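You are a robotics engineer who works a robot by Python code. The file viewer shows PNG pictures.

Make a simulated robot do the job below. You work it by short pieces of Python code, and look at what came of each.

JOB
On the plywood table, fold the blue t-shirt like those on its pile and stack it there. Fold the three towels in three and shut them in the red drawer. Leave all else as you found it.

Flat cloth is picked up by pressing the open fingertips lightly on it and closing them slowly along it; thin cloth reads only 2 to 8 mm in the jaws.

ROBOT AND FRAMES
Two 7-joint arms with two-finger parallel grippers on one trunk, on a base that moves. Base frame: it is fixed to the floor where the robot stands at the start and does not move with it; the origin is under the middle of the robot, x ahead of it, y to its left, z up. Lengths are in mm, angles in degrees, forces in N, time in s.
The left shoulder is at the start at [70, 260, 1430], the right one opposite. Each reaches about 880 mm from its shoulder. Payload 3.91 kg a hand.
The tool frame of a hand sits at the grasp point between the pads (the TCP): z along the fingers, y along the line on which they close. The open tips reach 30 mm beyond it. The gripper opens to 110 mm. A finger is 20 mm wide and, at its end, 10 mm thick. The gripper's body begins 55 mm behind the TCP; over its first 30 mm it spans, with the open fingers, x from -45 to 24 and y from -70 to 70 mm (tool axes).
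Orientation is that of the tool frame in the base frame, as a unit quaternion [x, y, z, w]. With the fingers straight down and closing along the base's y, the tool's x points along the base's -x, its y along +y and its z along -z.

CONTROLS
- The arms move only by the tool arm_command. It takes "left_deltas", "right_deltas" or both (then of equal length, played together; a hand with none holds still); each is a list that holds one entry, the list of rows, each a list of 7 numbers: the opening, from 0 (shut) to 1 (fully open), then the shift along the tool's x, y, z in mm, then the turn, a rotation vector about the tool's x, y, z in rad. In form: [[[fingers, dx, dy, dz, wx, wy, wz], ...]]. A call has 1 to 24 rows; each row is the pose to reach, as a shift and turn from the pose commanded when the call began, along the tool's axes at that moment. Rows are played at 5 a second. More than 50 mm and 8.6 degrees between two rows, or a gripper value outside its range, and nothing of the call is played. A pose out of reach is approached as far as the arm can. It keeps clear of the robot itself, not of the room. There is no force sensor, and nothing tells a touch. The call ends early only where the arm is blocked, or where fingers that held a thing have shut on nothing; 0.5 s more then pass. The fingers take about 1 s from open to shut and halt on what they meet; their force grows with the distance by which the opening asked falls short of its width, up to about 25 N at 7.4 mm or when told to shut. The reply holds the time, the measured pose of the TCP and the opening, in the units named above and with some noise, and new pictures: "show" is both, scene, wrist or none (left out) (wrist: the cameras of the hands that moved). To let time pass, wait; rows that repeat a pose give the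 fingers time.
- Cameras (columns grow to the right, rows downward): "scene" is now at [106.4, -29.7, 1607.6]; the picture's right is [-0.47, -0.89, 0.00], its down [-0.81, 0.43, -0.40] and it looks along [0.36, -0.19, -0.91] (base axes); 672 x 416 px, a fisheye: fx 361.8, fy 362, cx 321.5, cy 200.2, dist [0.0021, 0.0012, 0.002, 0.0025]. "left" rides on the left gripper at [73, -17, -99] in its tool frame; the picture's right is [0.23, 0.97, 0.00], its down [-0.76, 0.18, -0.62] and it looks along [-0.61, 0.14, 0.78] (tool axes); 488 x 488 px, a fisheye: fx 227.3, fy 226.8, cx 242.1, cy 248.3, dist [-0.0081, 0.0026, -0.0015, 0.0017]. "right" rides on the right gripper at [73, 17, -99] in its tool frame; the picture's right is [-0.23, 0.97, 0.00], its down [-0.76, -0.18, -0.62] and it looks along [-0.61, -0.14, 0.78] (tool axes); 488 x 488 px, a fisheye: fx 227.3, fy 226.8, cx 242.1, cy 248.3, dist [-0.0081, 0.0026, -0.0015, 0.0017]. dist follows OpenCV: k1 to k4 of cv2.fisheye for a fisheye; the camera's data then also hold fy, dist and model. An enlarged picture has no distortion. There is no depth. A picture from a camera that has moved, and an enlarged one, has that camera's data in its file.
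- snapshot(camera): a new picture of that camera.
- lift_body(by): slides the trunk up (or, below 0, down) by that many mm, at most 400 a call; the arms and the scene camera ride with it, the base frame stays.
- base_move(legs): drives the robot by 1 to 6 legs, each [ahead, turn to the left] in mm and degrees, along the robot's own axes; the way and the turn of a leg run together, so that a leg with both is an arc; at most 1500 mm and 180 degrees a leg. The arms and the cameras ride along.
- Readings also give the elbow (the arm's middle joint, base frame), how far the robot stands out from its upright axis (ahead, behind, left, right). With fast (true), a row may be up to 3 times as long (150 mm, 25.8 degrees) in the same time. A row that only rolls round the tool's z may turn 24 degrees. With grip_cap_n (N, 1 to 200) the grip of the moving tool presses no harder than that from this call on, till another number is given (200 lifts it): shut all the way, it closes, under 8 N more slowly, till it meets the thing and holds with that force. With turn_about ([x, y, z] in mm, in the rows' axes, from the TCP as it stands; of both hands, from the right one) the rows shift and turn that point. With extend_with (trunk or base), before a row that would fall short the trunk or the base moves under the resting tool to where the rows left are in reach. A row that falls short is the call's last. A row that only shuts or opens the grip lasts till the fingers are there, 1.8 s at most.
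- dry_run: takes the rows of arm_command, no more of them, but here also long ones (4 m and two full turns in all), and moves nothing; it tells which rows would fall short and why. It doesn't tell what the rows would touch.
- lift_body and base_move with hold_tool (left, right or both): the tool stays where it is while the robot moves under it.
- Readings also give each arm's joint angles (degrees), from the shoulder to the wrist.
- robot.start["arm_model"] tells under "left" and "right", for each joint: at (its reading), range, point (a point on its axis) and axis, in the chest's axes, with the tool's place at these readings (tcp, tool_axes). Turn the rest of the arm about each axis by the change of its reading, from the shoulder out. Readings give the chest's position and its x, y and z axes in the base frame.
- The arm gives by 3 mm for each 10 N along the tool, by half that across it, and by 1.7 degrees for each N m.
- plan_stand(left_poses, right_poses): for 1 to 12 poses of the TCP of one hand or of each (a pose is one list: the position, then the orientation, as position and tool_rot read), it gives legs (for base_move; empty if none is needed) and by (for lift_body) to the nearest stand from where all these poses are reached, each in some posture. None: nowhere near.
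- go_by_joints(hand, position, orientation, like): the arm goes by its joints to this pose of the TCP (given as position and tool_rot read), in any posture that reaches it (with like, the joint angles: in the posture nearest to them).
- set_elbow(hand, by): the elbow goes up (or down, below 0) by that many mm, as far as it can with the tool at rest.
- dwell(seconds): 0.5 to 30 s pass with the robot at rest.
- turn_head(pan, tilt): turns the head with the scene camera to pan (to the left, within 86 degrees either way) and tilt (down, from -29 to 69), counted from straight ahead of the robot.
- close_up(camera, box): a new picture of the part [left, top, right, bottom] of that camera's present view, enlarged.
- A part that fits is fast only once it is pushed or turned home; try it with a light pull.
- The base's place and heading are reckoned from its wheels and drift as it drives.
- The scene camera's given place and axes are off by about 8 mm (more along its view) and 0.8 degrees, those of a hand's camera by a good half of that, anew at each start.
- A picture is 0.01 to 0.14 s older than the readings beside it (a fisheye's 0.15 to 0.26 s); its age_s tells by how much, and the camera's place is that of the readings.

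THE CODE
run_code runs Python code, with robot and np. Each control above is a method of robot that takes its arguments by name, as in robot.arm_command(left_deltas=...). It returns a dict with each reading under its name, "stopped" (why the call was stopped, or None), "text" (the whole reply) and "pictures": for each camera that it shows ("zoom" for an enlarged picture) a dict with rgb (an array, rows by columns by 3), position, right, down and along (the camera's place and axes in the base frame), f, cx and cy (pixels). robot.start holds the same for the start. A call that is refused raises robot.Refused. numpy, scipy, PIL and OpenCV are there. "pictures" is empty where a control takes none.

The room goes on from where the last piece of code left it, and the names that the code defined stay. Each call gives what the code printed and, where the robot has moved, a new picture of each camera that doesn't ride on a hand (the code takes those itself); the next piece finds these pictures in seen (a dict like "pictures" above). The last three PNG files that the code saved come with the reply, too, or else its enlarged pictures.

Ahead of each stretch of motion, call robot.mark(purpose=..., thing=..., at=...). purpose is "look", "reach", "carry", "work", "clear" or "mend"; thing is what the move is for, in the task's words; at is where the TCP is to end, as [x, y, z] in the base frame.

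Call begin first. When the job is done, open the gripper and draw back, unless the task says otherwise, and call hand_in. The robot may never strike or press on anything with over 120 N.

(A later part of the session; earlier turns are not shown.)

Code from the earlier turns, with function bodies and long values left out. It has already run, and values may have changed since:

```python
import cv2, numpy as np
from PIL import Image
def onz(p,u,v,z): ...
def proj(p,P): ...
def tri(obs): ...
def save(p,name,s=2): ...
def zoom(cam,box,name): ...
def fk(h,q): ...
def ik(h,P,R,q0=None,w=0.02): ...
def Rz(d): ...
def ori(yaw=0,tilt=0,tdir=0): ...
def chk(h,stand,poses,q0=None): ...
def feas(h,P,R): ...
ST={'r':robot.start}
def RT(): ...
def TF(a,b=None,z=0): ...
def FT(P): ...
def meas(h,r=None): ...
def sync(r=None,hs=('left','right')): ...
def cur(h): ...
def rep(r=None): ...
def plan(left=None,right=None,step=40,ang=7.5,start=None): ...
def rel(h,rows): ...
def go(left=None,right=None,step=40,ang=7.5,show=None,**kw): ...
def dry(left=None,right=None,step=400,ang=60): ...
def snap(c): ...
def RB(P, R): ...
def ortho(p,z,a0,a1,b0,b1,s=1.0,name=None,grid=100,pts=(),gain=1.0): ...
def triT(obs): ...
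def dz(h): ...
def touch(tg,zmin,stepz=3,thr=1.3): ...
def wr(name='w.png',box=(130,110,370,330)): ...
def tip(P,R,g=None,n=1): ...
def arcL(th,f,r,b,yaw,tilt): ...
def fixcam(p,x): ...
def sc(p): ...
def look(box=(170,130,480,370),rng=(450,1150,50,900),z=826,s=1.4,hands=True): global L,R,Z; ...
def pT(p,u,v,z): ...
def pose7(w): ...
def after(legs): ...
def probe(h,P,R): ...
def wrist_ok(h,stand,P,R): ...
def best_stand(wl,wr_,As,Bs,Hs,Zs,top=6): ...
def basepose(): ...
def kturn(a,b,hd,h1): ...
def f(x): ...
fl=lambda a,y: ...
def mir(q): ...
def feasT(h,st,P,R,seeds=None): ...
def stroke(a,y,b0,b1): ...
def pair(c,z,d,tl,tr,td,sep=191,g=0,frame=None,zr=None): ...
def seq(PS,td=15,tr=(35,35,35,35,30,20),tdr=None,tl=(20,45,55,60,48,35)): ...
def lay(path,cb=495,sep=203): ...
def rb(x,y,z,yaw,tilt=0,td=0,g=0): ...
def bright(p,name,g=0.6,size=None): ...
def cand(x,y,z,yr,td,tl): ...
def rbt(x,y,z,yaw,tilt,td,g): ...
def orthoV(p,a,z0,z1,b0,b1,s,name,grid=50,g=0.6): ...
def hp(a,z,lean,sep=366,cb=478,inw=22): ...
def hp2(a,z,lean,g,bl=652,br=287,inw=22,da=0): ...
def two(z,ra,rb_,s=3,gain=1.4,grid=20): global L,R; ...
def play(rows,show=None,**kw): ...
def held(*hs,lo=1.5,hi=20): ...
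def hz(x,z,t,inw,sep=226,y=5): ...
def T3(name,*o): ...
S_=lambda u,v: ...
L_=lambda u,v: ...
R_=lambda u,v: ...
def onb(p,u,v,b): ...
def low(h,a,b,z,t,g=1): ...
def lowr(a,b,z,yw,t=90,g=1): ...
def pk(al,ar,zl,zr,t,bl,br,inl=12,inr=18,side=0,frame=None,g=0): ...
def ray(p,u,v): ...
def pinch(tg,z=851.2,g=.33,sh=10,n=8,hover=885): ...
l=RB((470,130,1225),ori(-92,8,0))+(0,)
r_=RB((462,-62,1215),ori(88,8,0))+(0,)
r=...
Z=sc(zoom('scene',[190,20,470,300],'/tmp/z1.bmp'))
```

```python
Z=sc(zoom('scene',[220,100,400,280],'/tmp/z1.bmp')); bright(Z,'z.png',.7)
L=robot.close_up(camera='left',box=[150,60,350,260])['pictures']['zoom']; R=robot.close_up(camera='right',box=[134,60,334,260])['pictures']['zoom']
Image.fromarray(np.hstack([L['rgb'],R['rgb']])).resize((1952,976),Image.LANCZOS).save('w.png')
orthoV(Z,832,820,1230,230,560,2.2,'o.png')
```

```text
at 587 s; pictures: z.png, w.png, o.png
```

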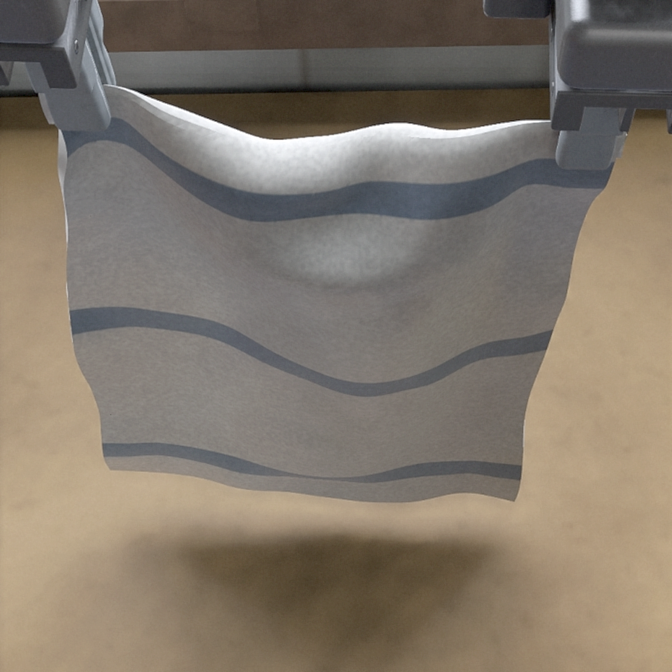

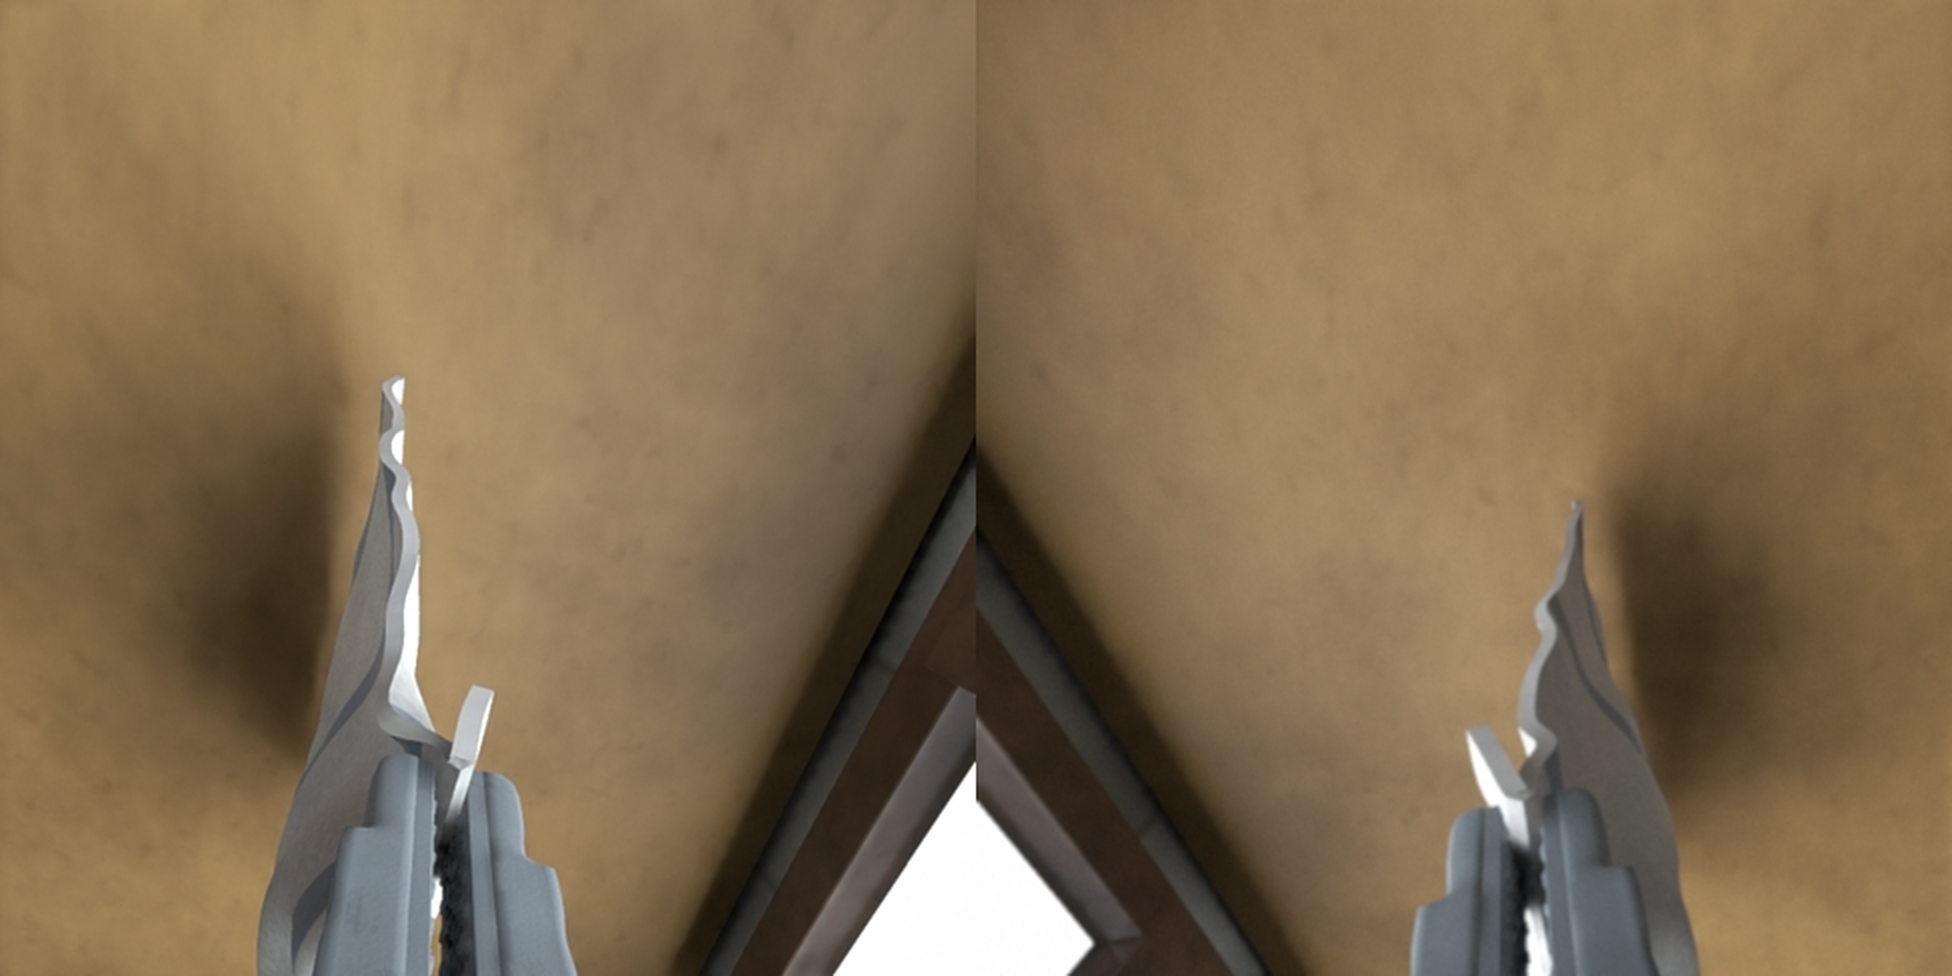

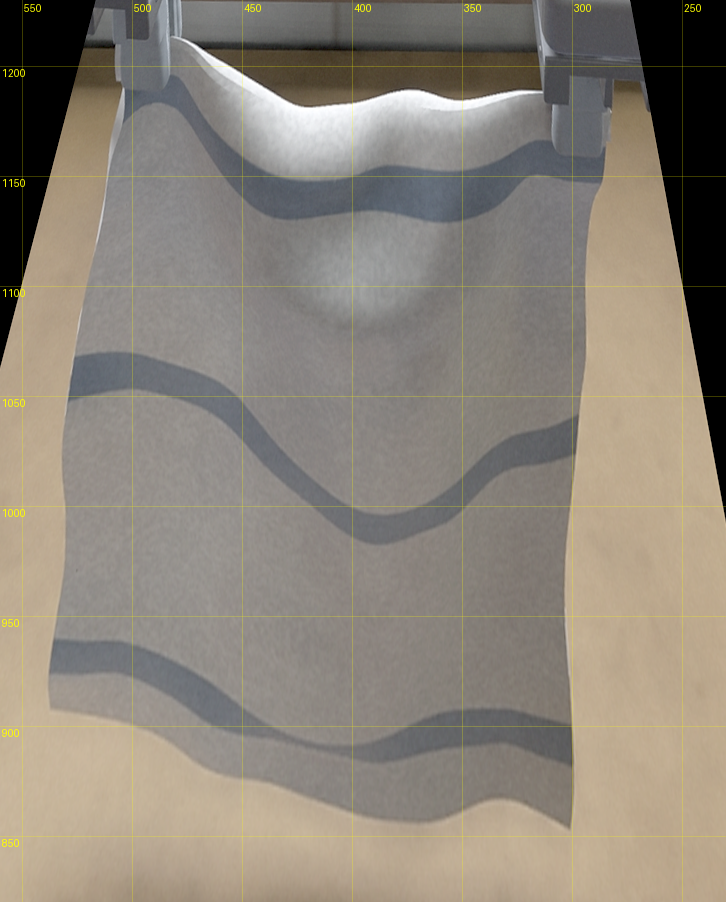

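```python
T3('BL',(Z,106,469),(L,396/2,378/2)); T3('BR',(Z,516,501),(R,(1577-976)/2,501/2))
for h in('left','right'):
    P,Rr=cur(h); print(h,P+30*Rr[:,2])
```

```text
BL [853.3 547.3 869.7] [1.3 1.3]
BR [836.5 301.4 848.4] [3.2 3.2]
left [ 839.2  492.6 1196.1]
right [ 825.   300.5 1185.8]
at 587 s; pictures: none, as the robot has not moved
```

```python
def tp(a,z,t=0,bc=392,sep=200,g=0,dzl=0,dal=0,n=1):
    return tip((a+dal,bc+sep/2,z+dzl),ori(-90,t,0),g,n), tip((a,bc-sep/2,z),ori(90,t,0),g,n)
W=[tp(985,1188,8,dzl=-4),tp(965,1156,8,dzl=-4),tp(730,921,0,dzl=-4)]
dry([w[0] for w in W],[w[1] for w in W],step=60)
robot.mark(purpose='work',thing='white towel',at=TF(W[-1][1][0]).tolist())
go([W[0][0][:3]+(8,)]+[w[0] for w in W[1:]],[W[0][1][:3]+(8,)]+[w[1] for w in W[1:]],step=22)
look(box=(210,130,430,350),rng=(620,1080,200,600),z=825,s=2)
```

```text
every row is in reach
left T [729.1 494.1 946.8] dev [-0.9  2.1 -0.2] angdev 0.4 w 4.3 q [85, 12, -124, 118, -61, -20, 104]
right T [730.1 293.7 951.1] dev [0.1 1.7 0.1] angdev 0.3 w 5.5 q [87, 5, -123, 114, -60, -16, 104]
t 594.3 base T [361.  386.7] hd -1.3 chest z 1374.5 stopped None
at 595 s; pictures: scene, z.png, o.png, w.png
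```

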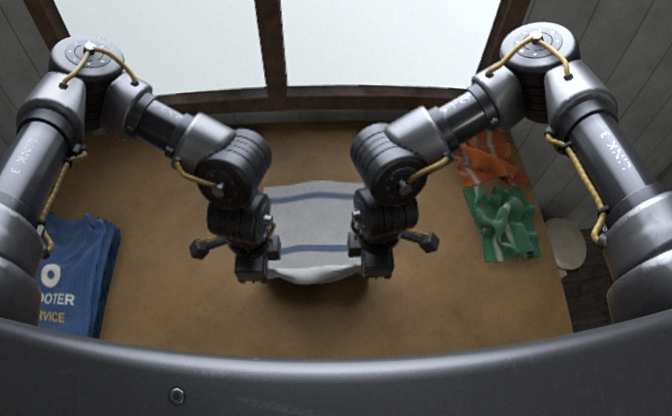

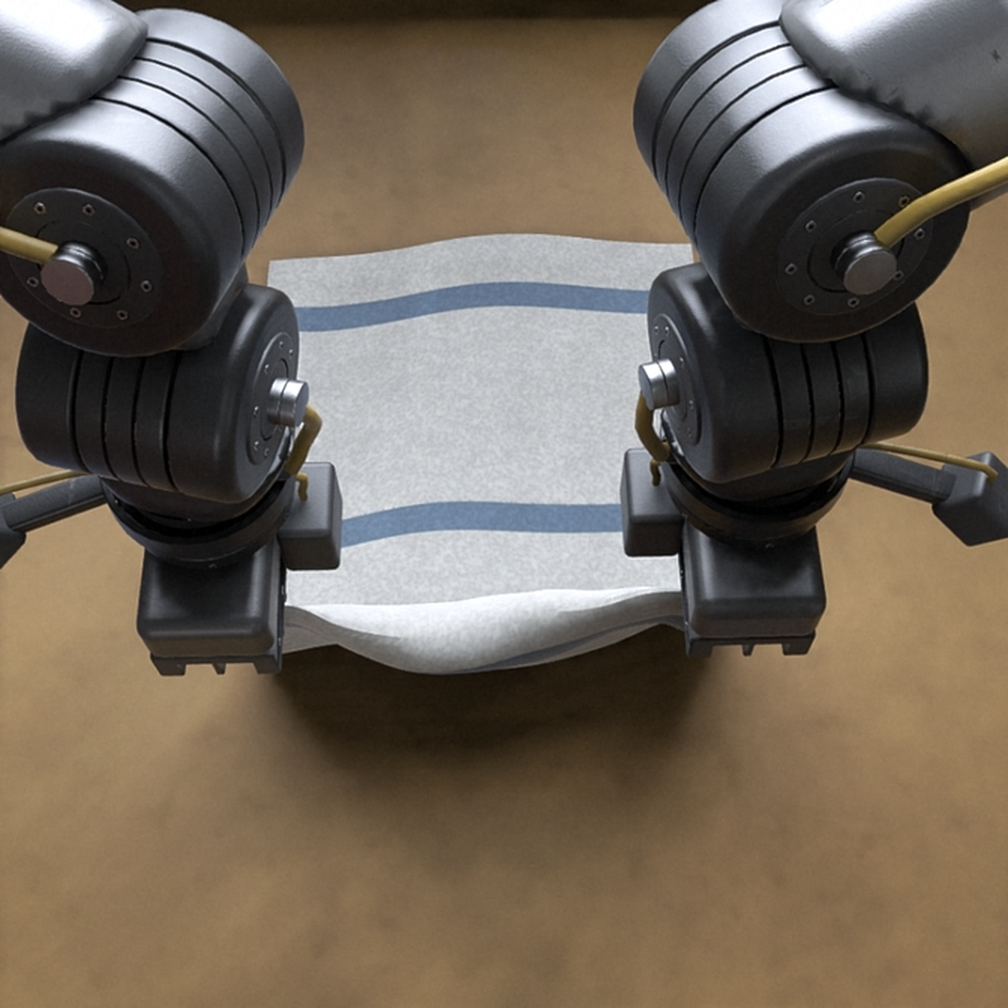

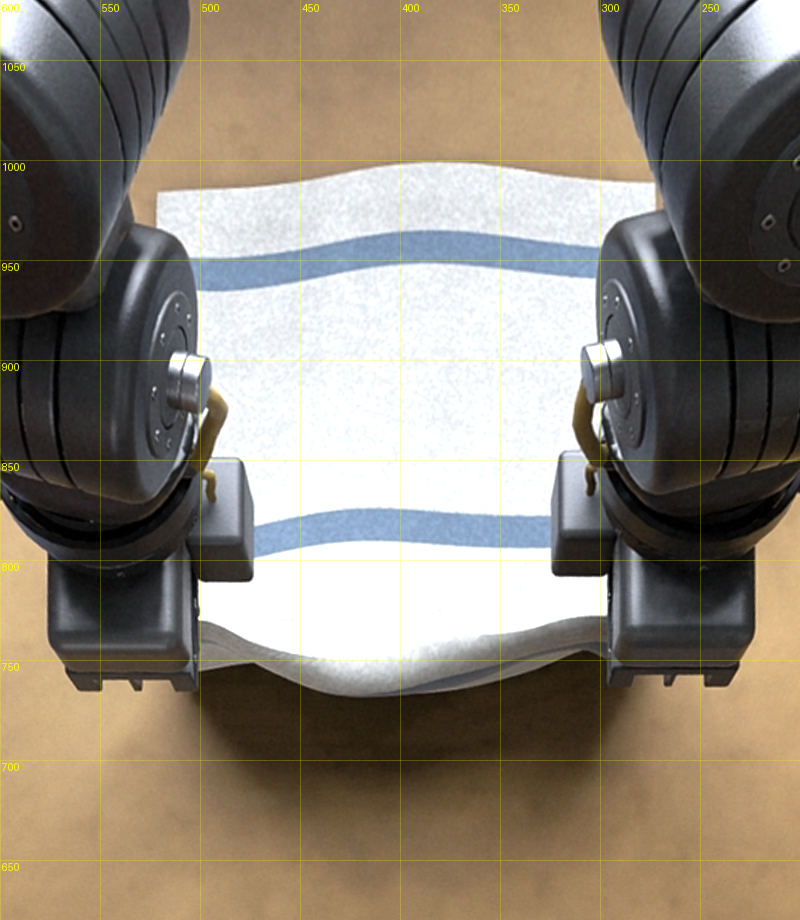

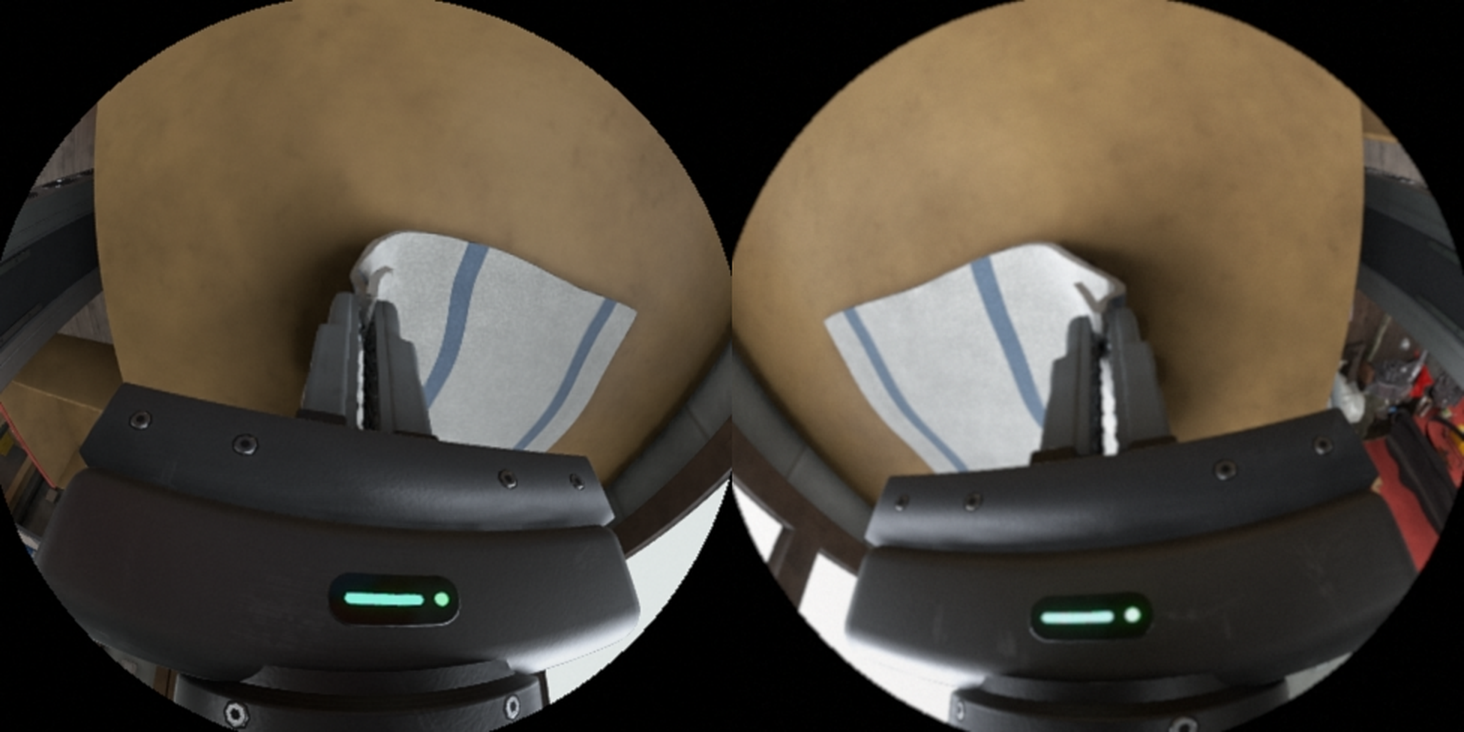

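```python
W=[tp(778,889,-5,bc=395,sep=202,dal=-2),tp(818,839,-10,bc=395,sep=204,dal=-2)]
robot.mark(purpose='work',thing='white towel',at=TF(W[-1][1][0]).tolist())
go([w[0] for w in W],[w[1] for w in W],step=16)
two(830,(700,1020,400,560),(700,1020,230,390),s=3,gain=1.1,grid=20)
wr(box=(110,80,390,360))
```

```text
left T [821.4 498.8 868.7] dev [0.2 1.8 0.2] angdev 0.0 w 4.3 q [78, 10, -126, 82, -54, 3, 76]
right T [822.8 294.9 869.4] dev [-0.4  1.9  0.9] angdev 0.2 w 5.5 q [78, 2, -126, 76, -54, 6, 75]
t 597.3 base T [360.9 386.7] hd -1.3 chest z 1374.3 stopped None
at 597 s; pictures: scene, o.png, w.png
```

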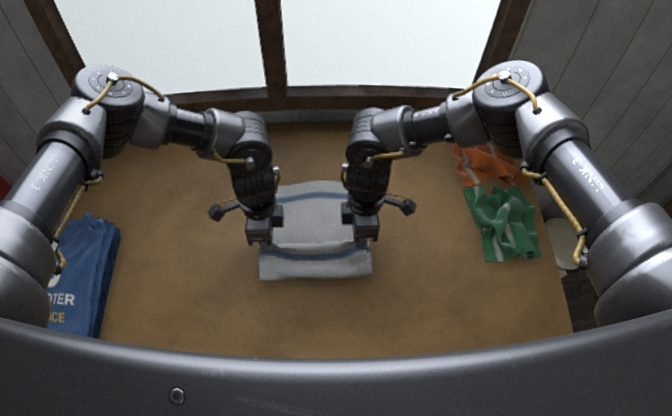

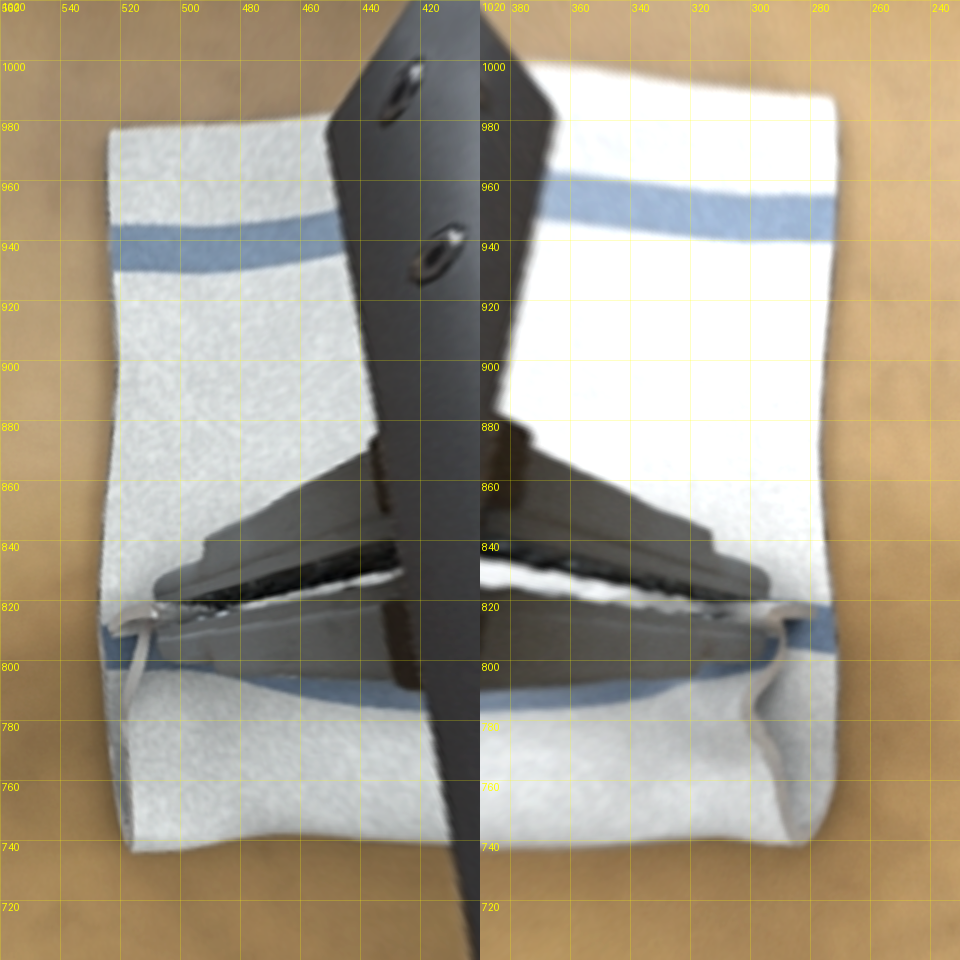

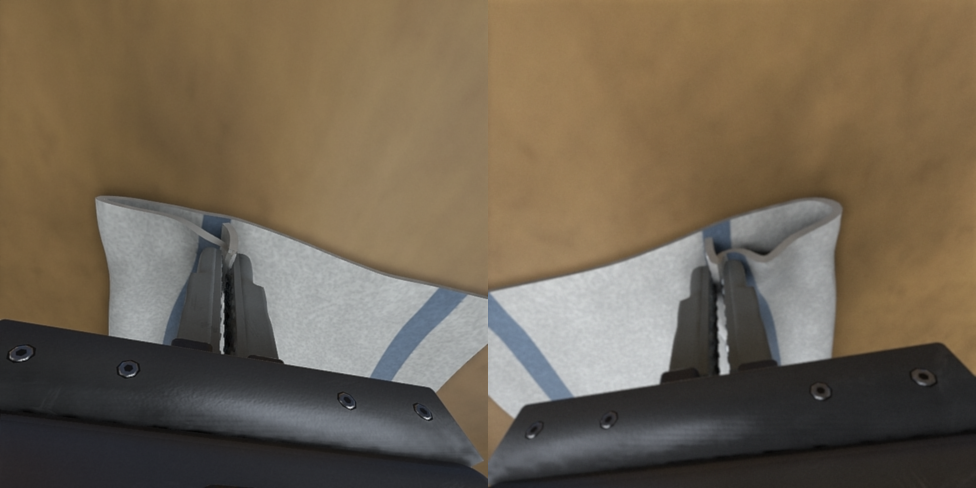

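```python
W=[tp(821,841,0,bc=392,sep=212,dal=-2,n=2),tp(827,841,6,bc=392,sep=212,dal=-2,g=.38,n=4),tp(860,839,8,bc=392,sep=212,g=.38),tp(885,842,8,bc=392,sep=212,g=.38),tp(925,880,3,bc=396,sep=212,g=.4)]
robot.mark(purpose='work',thing='white towel',at=TF(W[-1][1][0]).tolist())
go([w[0] for w in W],[w[1] for w in W],step=14)
two(827,(700,1020,400,560),(700,1020,230,390),s=3,gain=1.0,grid=20)
wr(box=(80,60,420,400))
Z=sc(zoom('scene',[240,160,400,320],'z.png'))
```

```text
left T [923.  503.4 909.7] dev [-0.4  1.4 -0.3] angdev 0.3 w 44.4 q [83, 10, -123, 75, -54, -2, 69]
right T [923.7 291.9 910. ] dev [0.3 1.9 0. ] angdev 0.1 w 41.8 q [82, 2, -122, 68, -55, 1, 68]
t 600.9 base T [360.9 386.7] hd -1.3 chest z 1373.3 stopped None
at 601 s; pictures: scene, o.png, w.png, z.png
```

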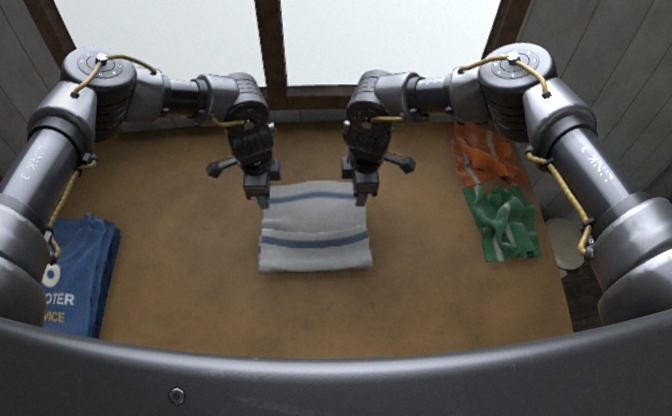

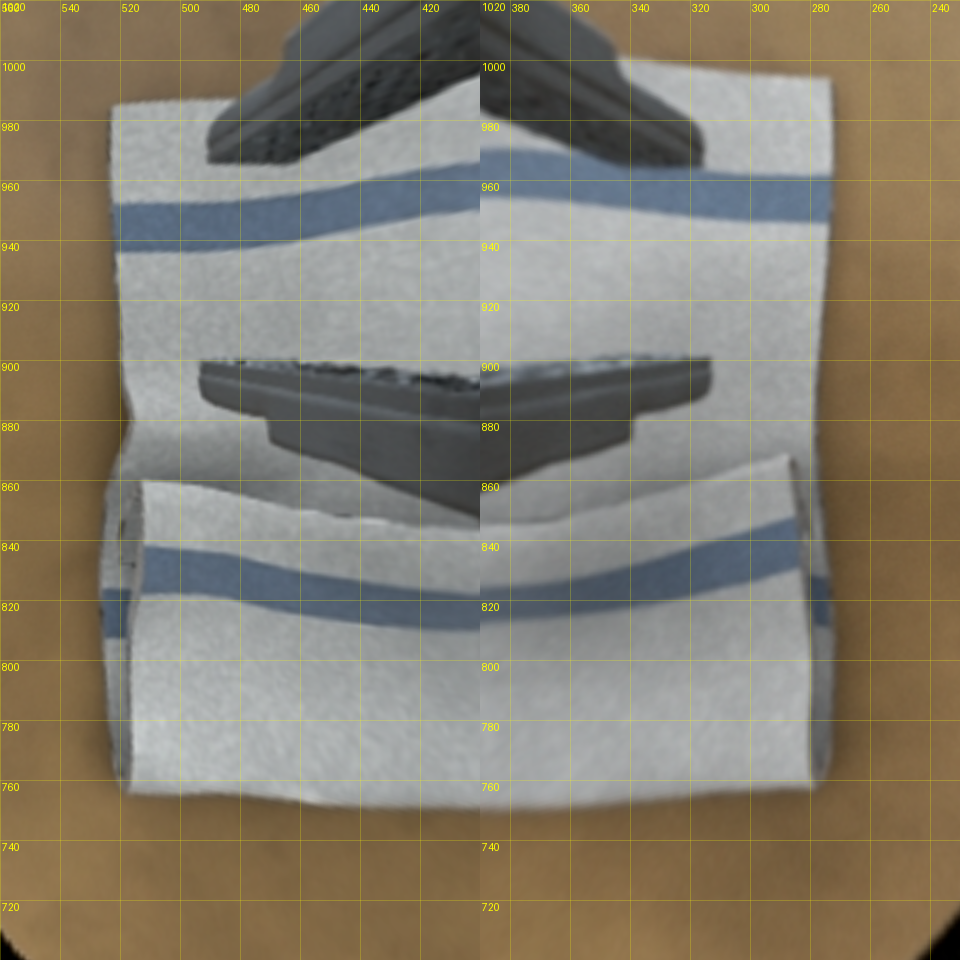

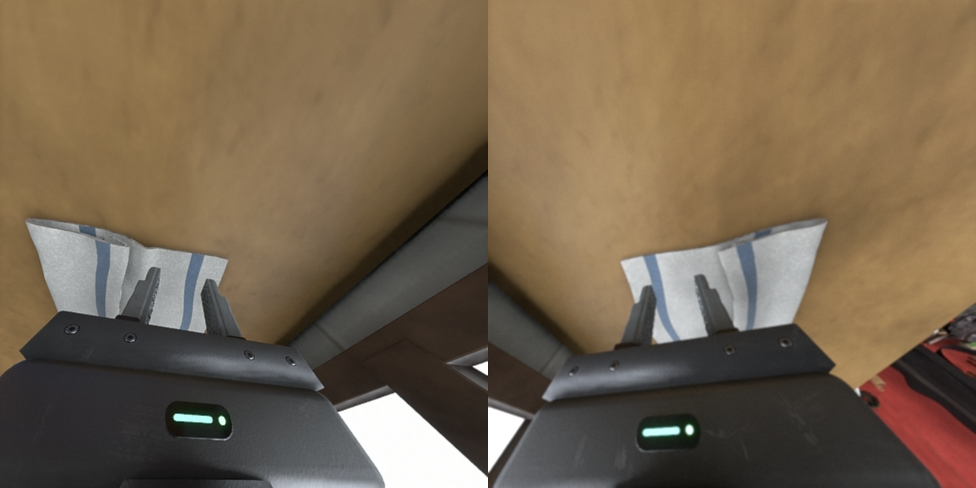

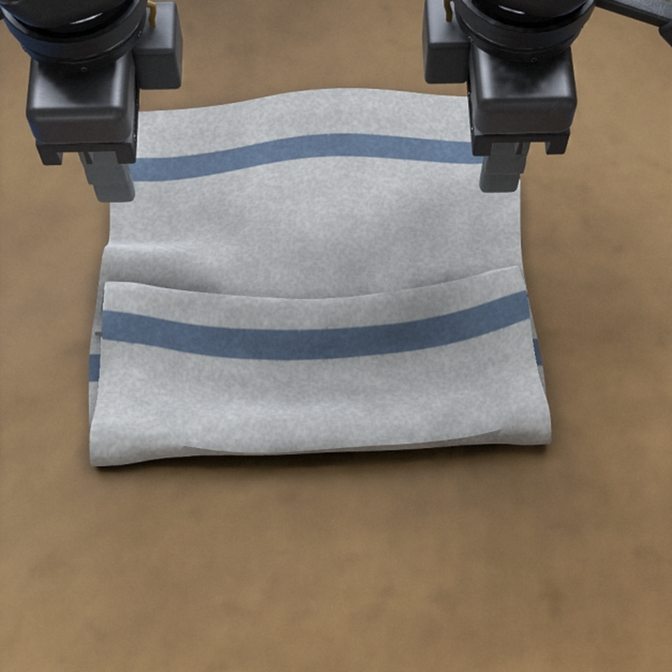

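```python
L=robot.close_up(camera='left',box=[95,175,195,275])['pictures']['zoom']; R=robot.close_up(camera='right',box=[295,175,395,275])['pictures']['zoom']
Image.fromarray(np.hstack([L['rgb'],R['rgb']])).resize((1952,976),Image.LANCZOS).save('w.png')
```

```text
at 601 s; pictures: w.png
```

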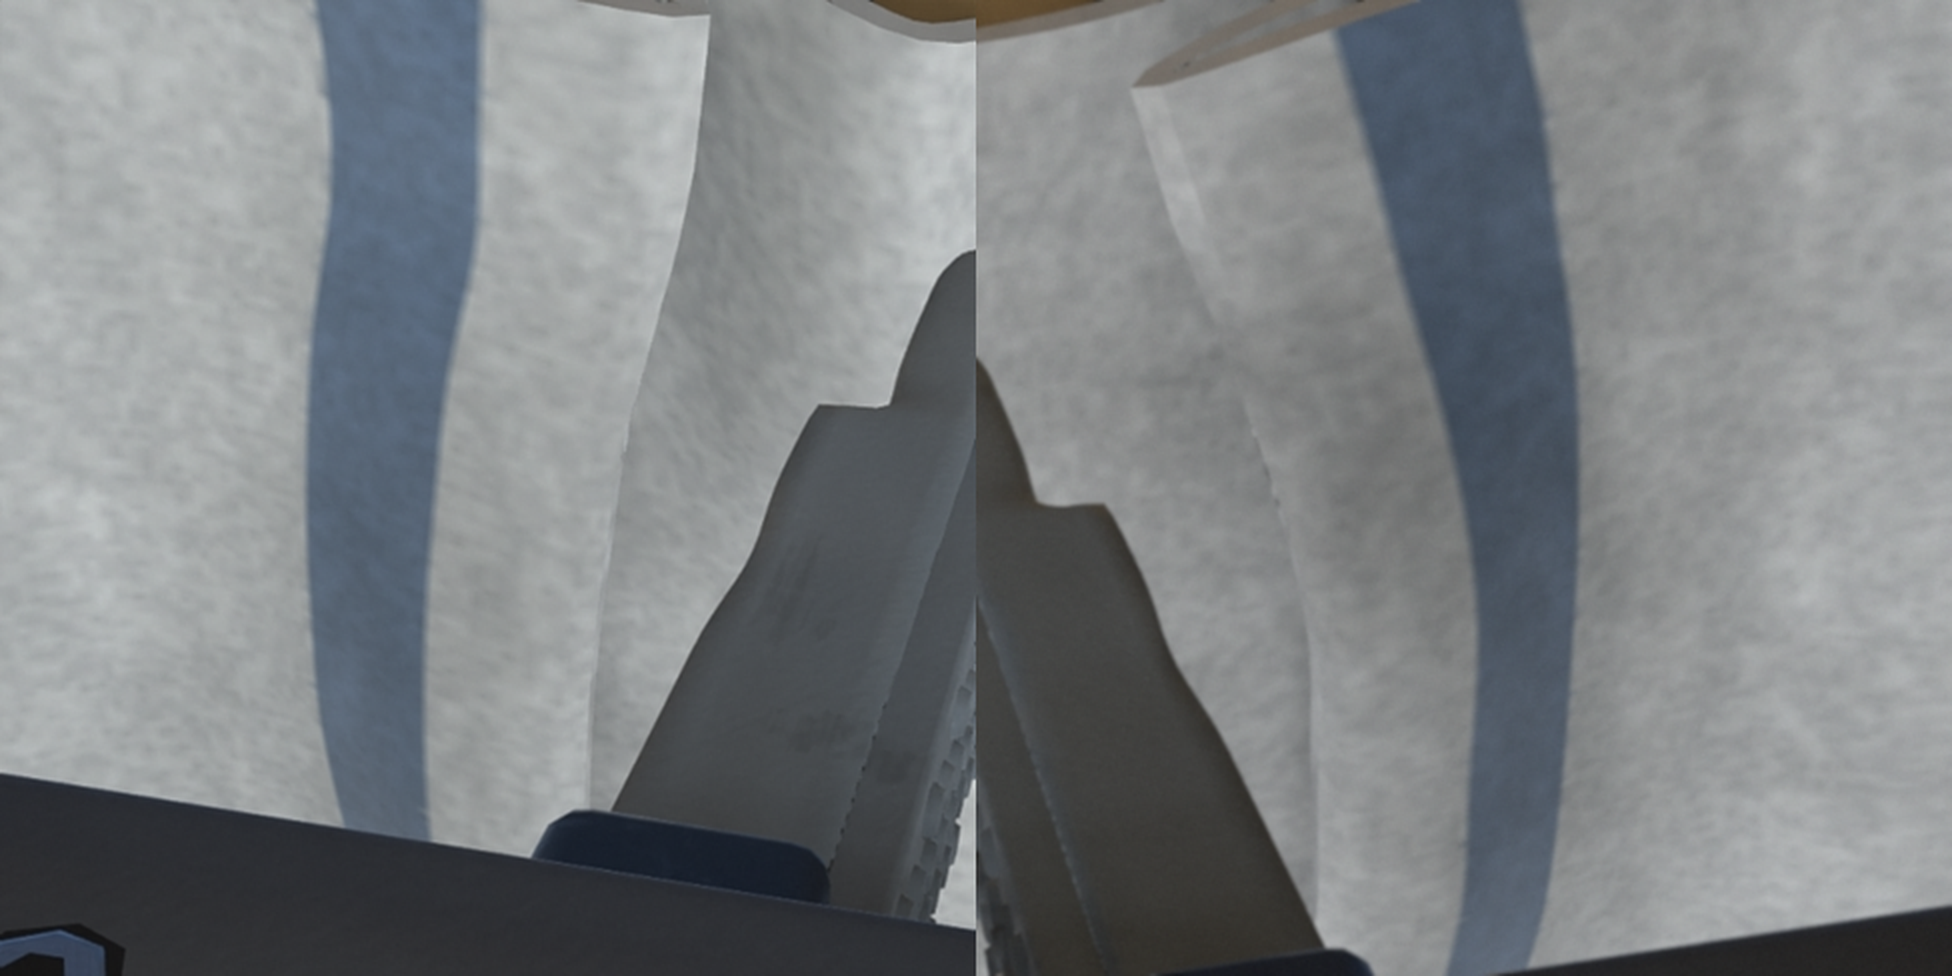

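```python
L=robot.close_up(camera='left',box=[75,130,185,240])['pictures']['zoom']; R=robot.close_up(camera='right',box=[295,130,405,240])['pictures']['zoom']
Image.fromarray(np.hstack([L['rgb'],R['rgb']])[:300]).resize((1952,600),Image.LANCZOS).save('w.png')
```

```text
at 601 s; pictures: w.png
```

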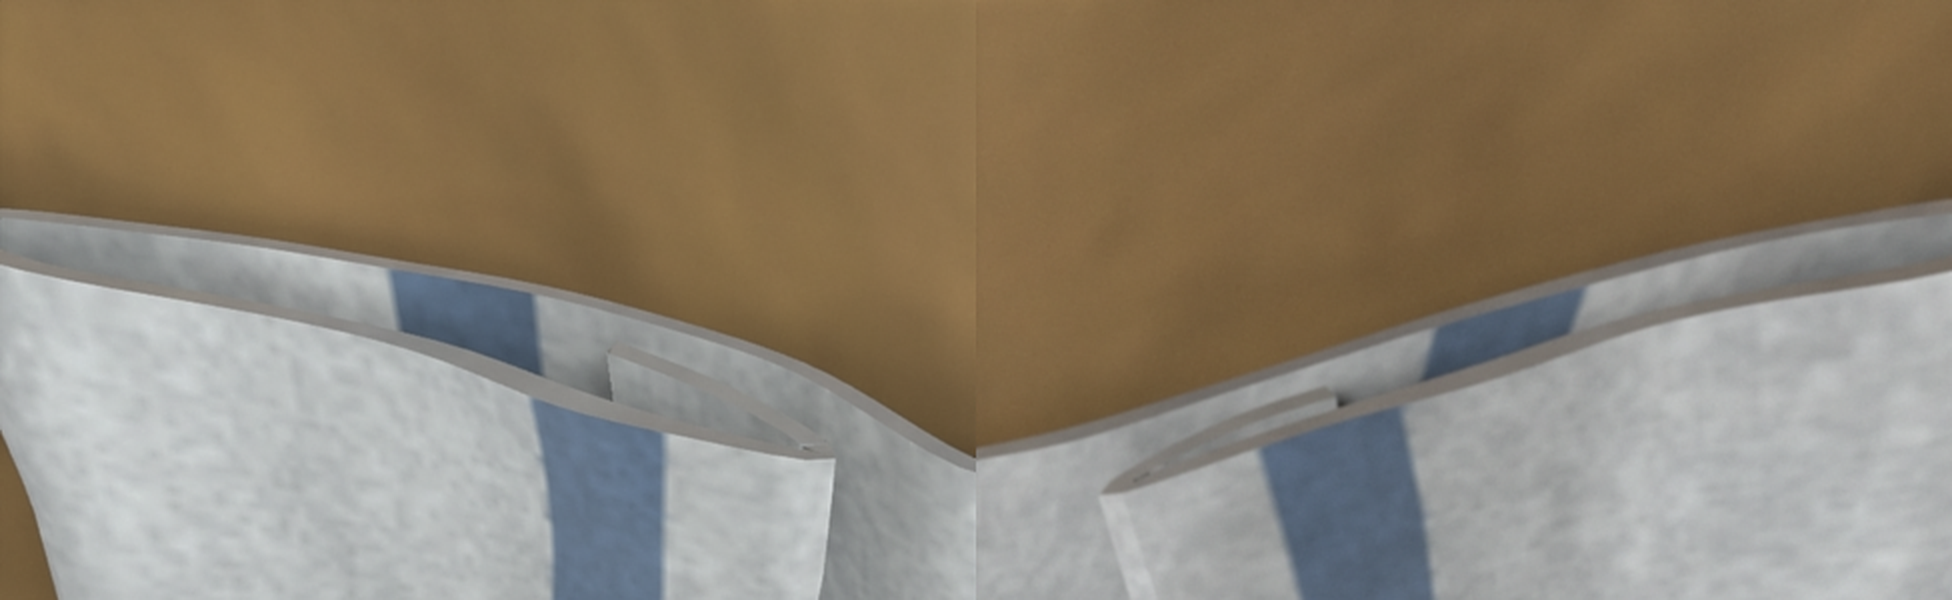

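```python
def pinch(tg,z={'left':852,'right':853.3},g=.38,sh=10,n=9,on=6,hover=880):
    W={};C={}
    for h,t in tg.items():
        u=np.array([np.cos(np.radians(t[3])),np.sin(np.radians(t[3]))]); c=np.array(t[:2])+u*(on+g*55)
        Rr=t[4] if len(t)>4 else ori(t[2]); zz=(z[h] if isinstance(z,dict) else z)+10*abs(Rr[2,0])
        W[h]=[tip((*c,hover-30),Rr,g),tip((*c,zz+7-30),Rr,g),tip((*c,zz-30),Rr,g,2)]; C[h]=[tip((*(c+u*sh),zz-30),Rr,0,n),(None,None,0,1)]
    go(**W,step=30)
    print('lag',{h:round(float(dz(h)),1) for h in tg})
    if ST['ok']: go(**C)
robot.mark(purpose='mend',thing='white towel',at=TF(960,292,853).tolist())
pinch({'left':(986.5,505,-90,180),'right':(995,292,90,180)})
wr()
```

```text
left T [959.5 506.5 853.6] dev [-0.1  1.5  1.6] angdev 0.2 w 41.5 q [75, 2, -127, 48, -51, 12, 57]
right T [967.4 293.9 854.9] dev [-0.7  1.9  1.6] angdev 0.1 w 41.8 q [70, -13, -133, 24, -54, 24, 51]
t 602.4 base T [360.9 386.7] hd -1.3 chest z 1373.8 stopped None
lag {'left': 1.6, 'right': 1.6}
left T [950.3 505.8 854. ] dev [0.7 0.8 2. ] angdev 0.6 w 4.3 q [75, 4, -126, 53, -51, 8, 58]
right T [959.5 294.5 855. ] dev [1.4 2.5 1.7] angdev 0.3 w 5.3 q [71, -10, -128, 31, -55, 17, 51]
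t 604.5 base T [361.  386.7] hd -1.3 chest z 1373.8 stopped None
at 604 s; pictures: scene, w.png
```

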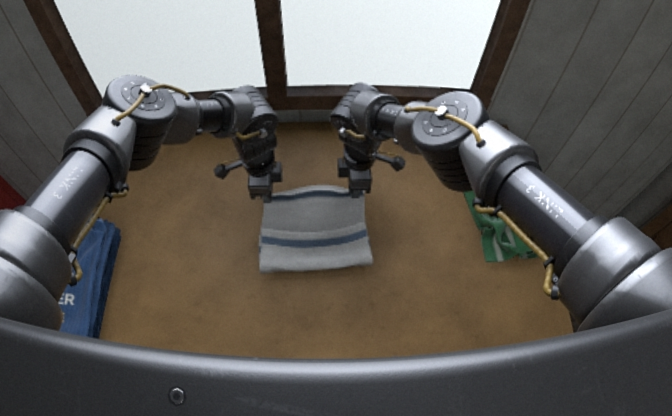

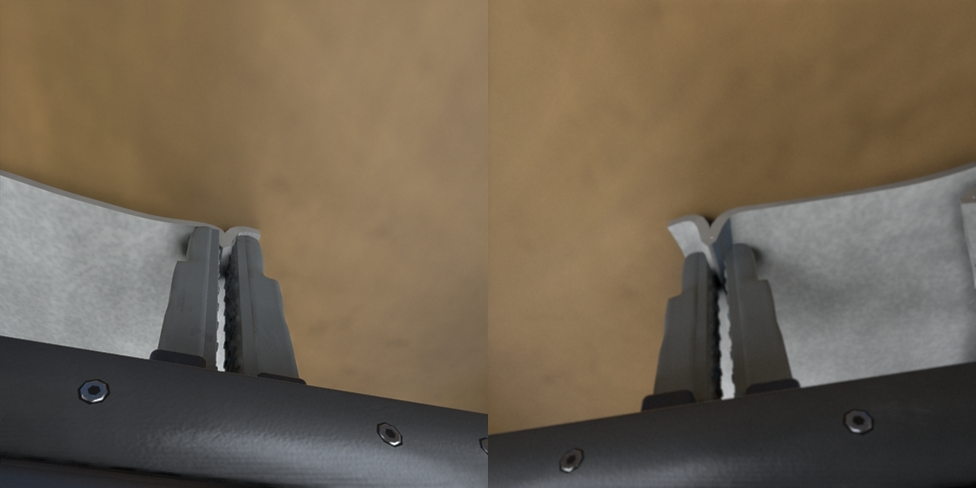

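```python
W=[tp(945,850,0,bc=398,sep=212,dal=-6),tp(850,1030,3,bc=396,sep=208),tp(770,1160,3,bc=394,sep=208),tp(700,1196,0,bc=392,sep=208)]
dry([w[0] for w in W],[w[1] for w in W],step=60)
robot.mark(purpose='mend',thing='white towel',at=TF(W[-1][1][0]).tolist())
go([w[0] for w in W],[w[1] for w in W],step=28)
Z=sc(zoom('scene',[190,120,450,380],'/tmp/z1.bmp')); bright(Z,'z.png',.7)
L=robot.close_up(camera='left',box=[150,60,350,260])['pictures']['zoom']; R=robot.close_up(camera='right',box=[134,60,334,260])['pictures']['zoom']
Image.fromarray(np.hstack([L['rgb'],R['rgb']])).save('w.png')
```

```text
every row is in reach
left T [ 700.2  498.8 1225.5] dev [ 0.2  2.8 -0.5] angdev 0.1 w 4.3 q [121, 18, -97, 142, -68, 20, 127]
right T [ 699.   289.6 1226.1] dev [-1.   1.6  0.1] angdev 0.1 w 5.3 q [121, 12, -98, 136, -66, 20, 124]
t 609.5 base T [360.9 386.7] hd -1.3 chest z 1373.7 stopped None
at 611 s; pictures: scene, z.png, w.png
```

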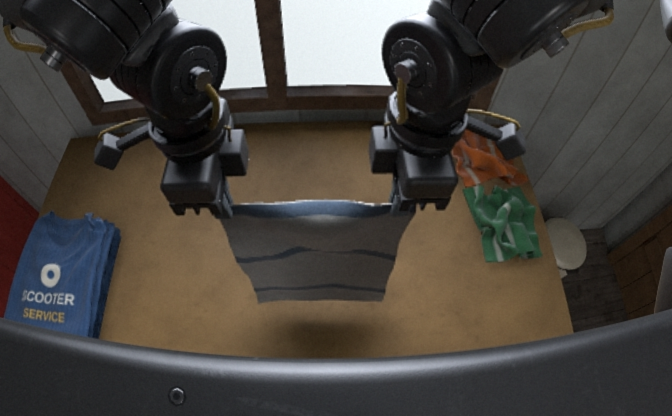

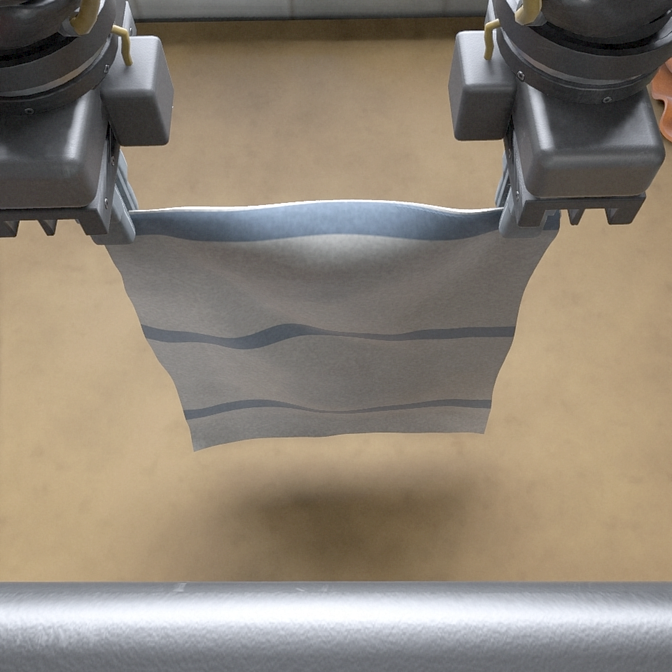

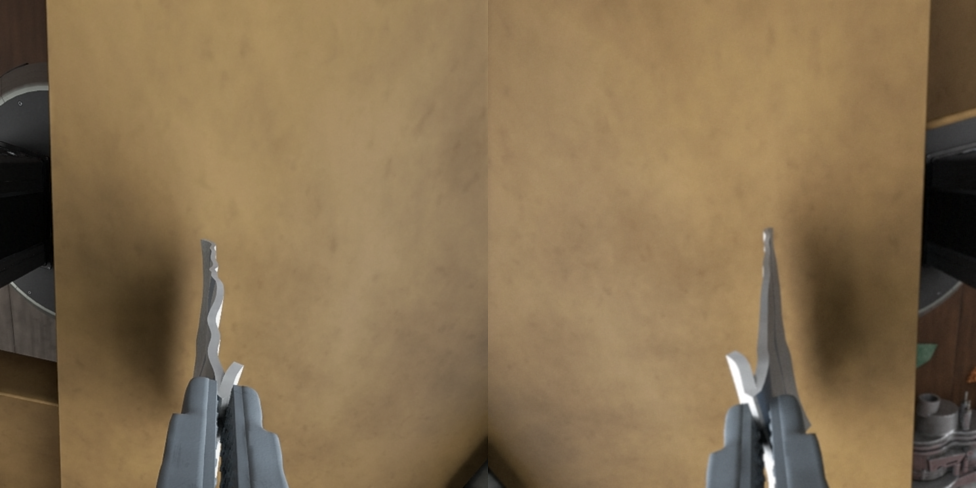

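```python
T3('BL',(Z,194,450),(L,203,241)); T3('BR',(Z,484,433),(R,770-488,230))
W=[tp(712,1162,-3,bc=392,sep=210),tp(945,925,0,bc=392,sep=210)]
robot.mark(purpose='work',thing='white towel',at=TF(W[-1][1][0]).tolist())
go([w[0] for w in W],[w[1] for w in W],step=22)
look(box=(210,130,430,350),rng=(620,1080,200,600),z=825,s=2,hands=False)
```

```text
BL [677.7 509.4 853.5] [3.6 3.6]
BR [679.  266.4 874.1] [2.8 2.8]
left T [945.  498.4 954.3] dev [-0.   1.4 -0.7] angdev 0.2 w 4.3 q [87, 8, -122, 70, -58, 7, 67]
right T [944.9 288.6 955.3] dev [-0.1  1.6  0.3] angdev 0.3 w 5.3 q [87, 0, -126, 64, -56, 12, 67]
t 615.7 base T [361.  386.7] hd -1.3 chest z 1378.7 stopped None
at 616 s; pictures: scene, z.png, o.png
```

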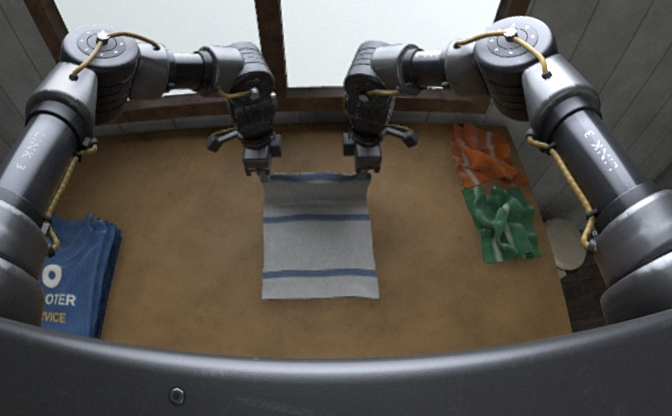

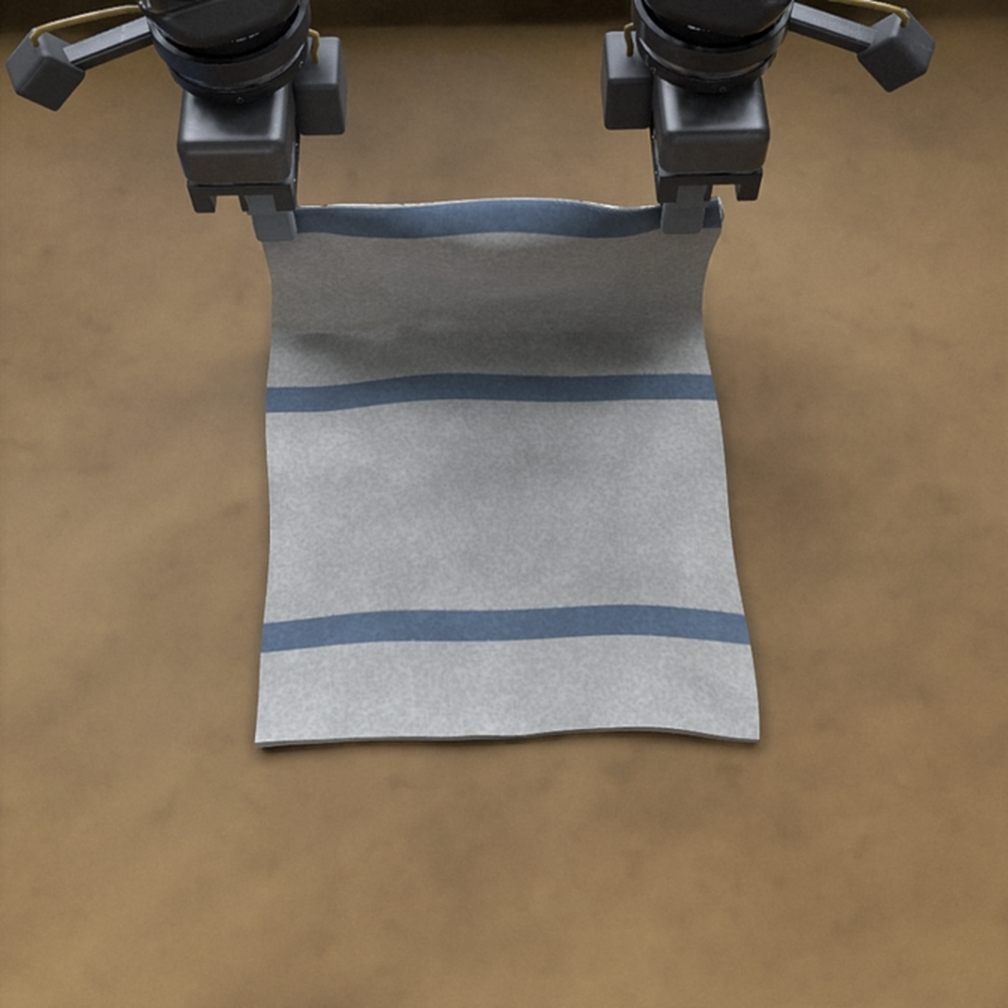

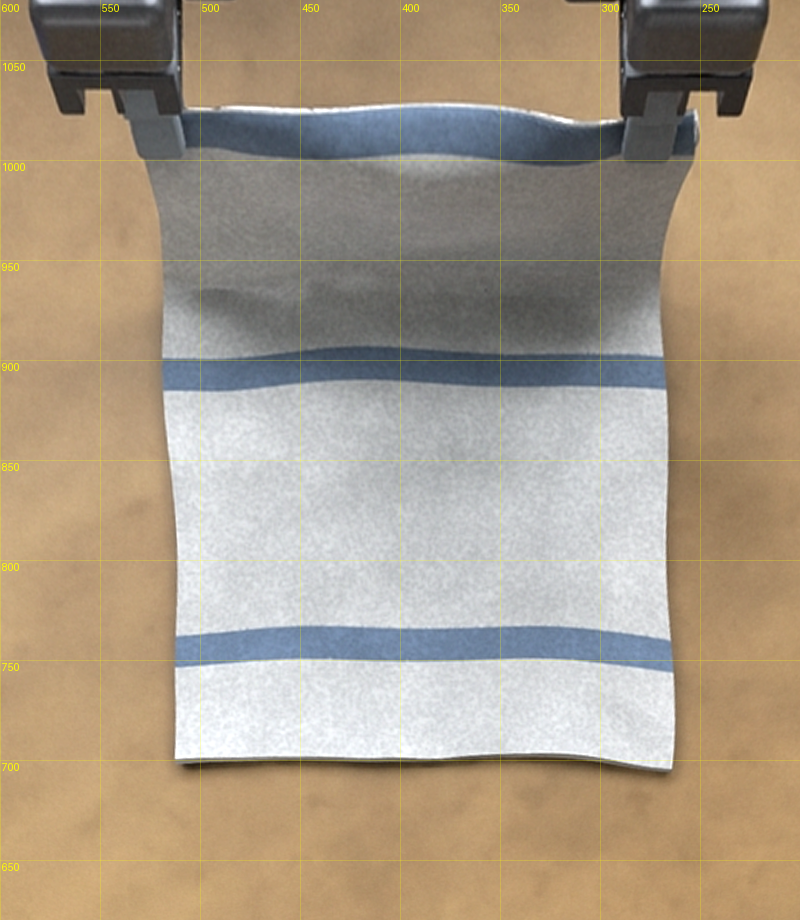

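```python
W=[tp(908,890,8,bc=391,sep=212),tp(872,841,18,bc=391,sep=212)]
robot.mark(purpose='work',thing='white towel',at=TF(W[-1][1][0]).tolist())
go([w[0] for w in W],[w[1] for w in W],step=16)
L=robot.close_up(camera='left',box=[130,110,370,350])['pictures']['zoom']; R=robot.close_up(camera='right',box=[114,110,354,350])['pictures']['zoom']
Image.fromarray(np.hstack([L['rgb'],R['rgb']])).save('z.png')
two(828,(680,1000,400,560),(680,1000,230,390),s=3,gain=1.0,grid=20)
```

```text
left T [862.3 498.6 869.5] dev [-0.4  1.6 -0. ] angdev 0.4 w 4.3 q [75, 13, -124, 92, -49, -33, 78]
right T [862.  286.5 869.6] dev [-0.7  1.5  0.1] angdev 0.0 w 5.3 q [76, 6, -125, 88, -49, -30, 79]
t 618.7 base T [360.9 386.7] hd -1.3 chest z 1378.9 stopped None
at 619 s; pictures: scene, z.png, o.png
```

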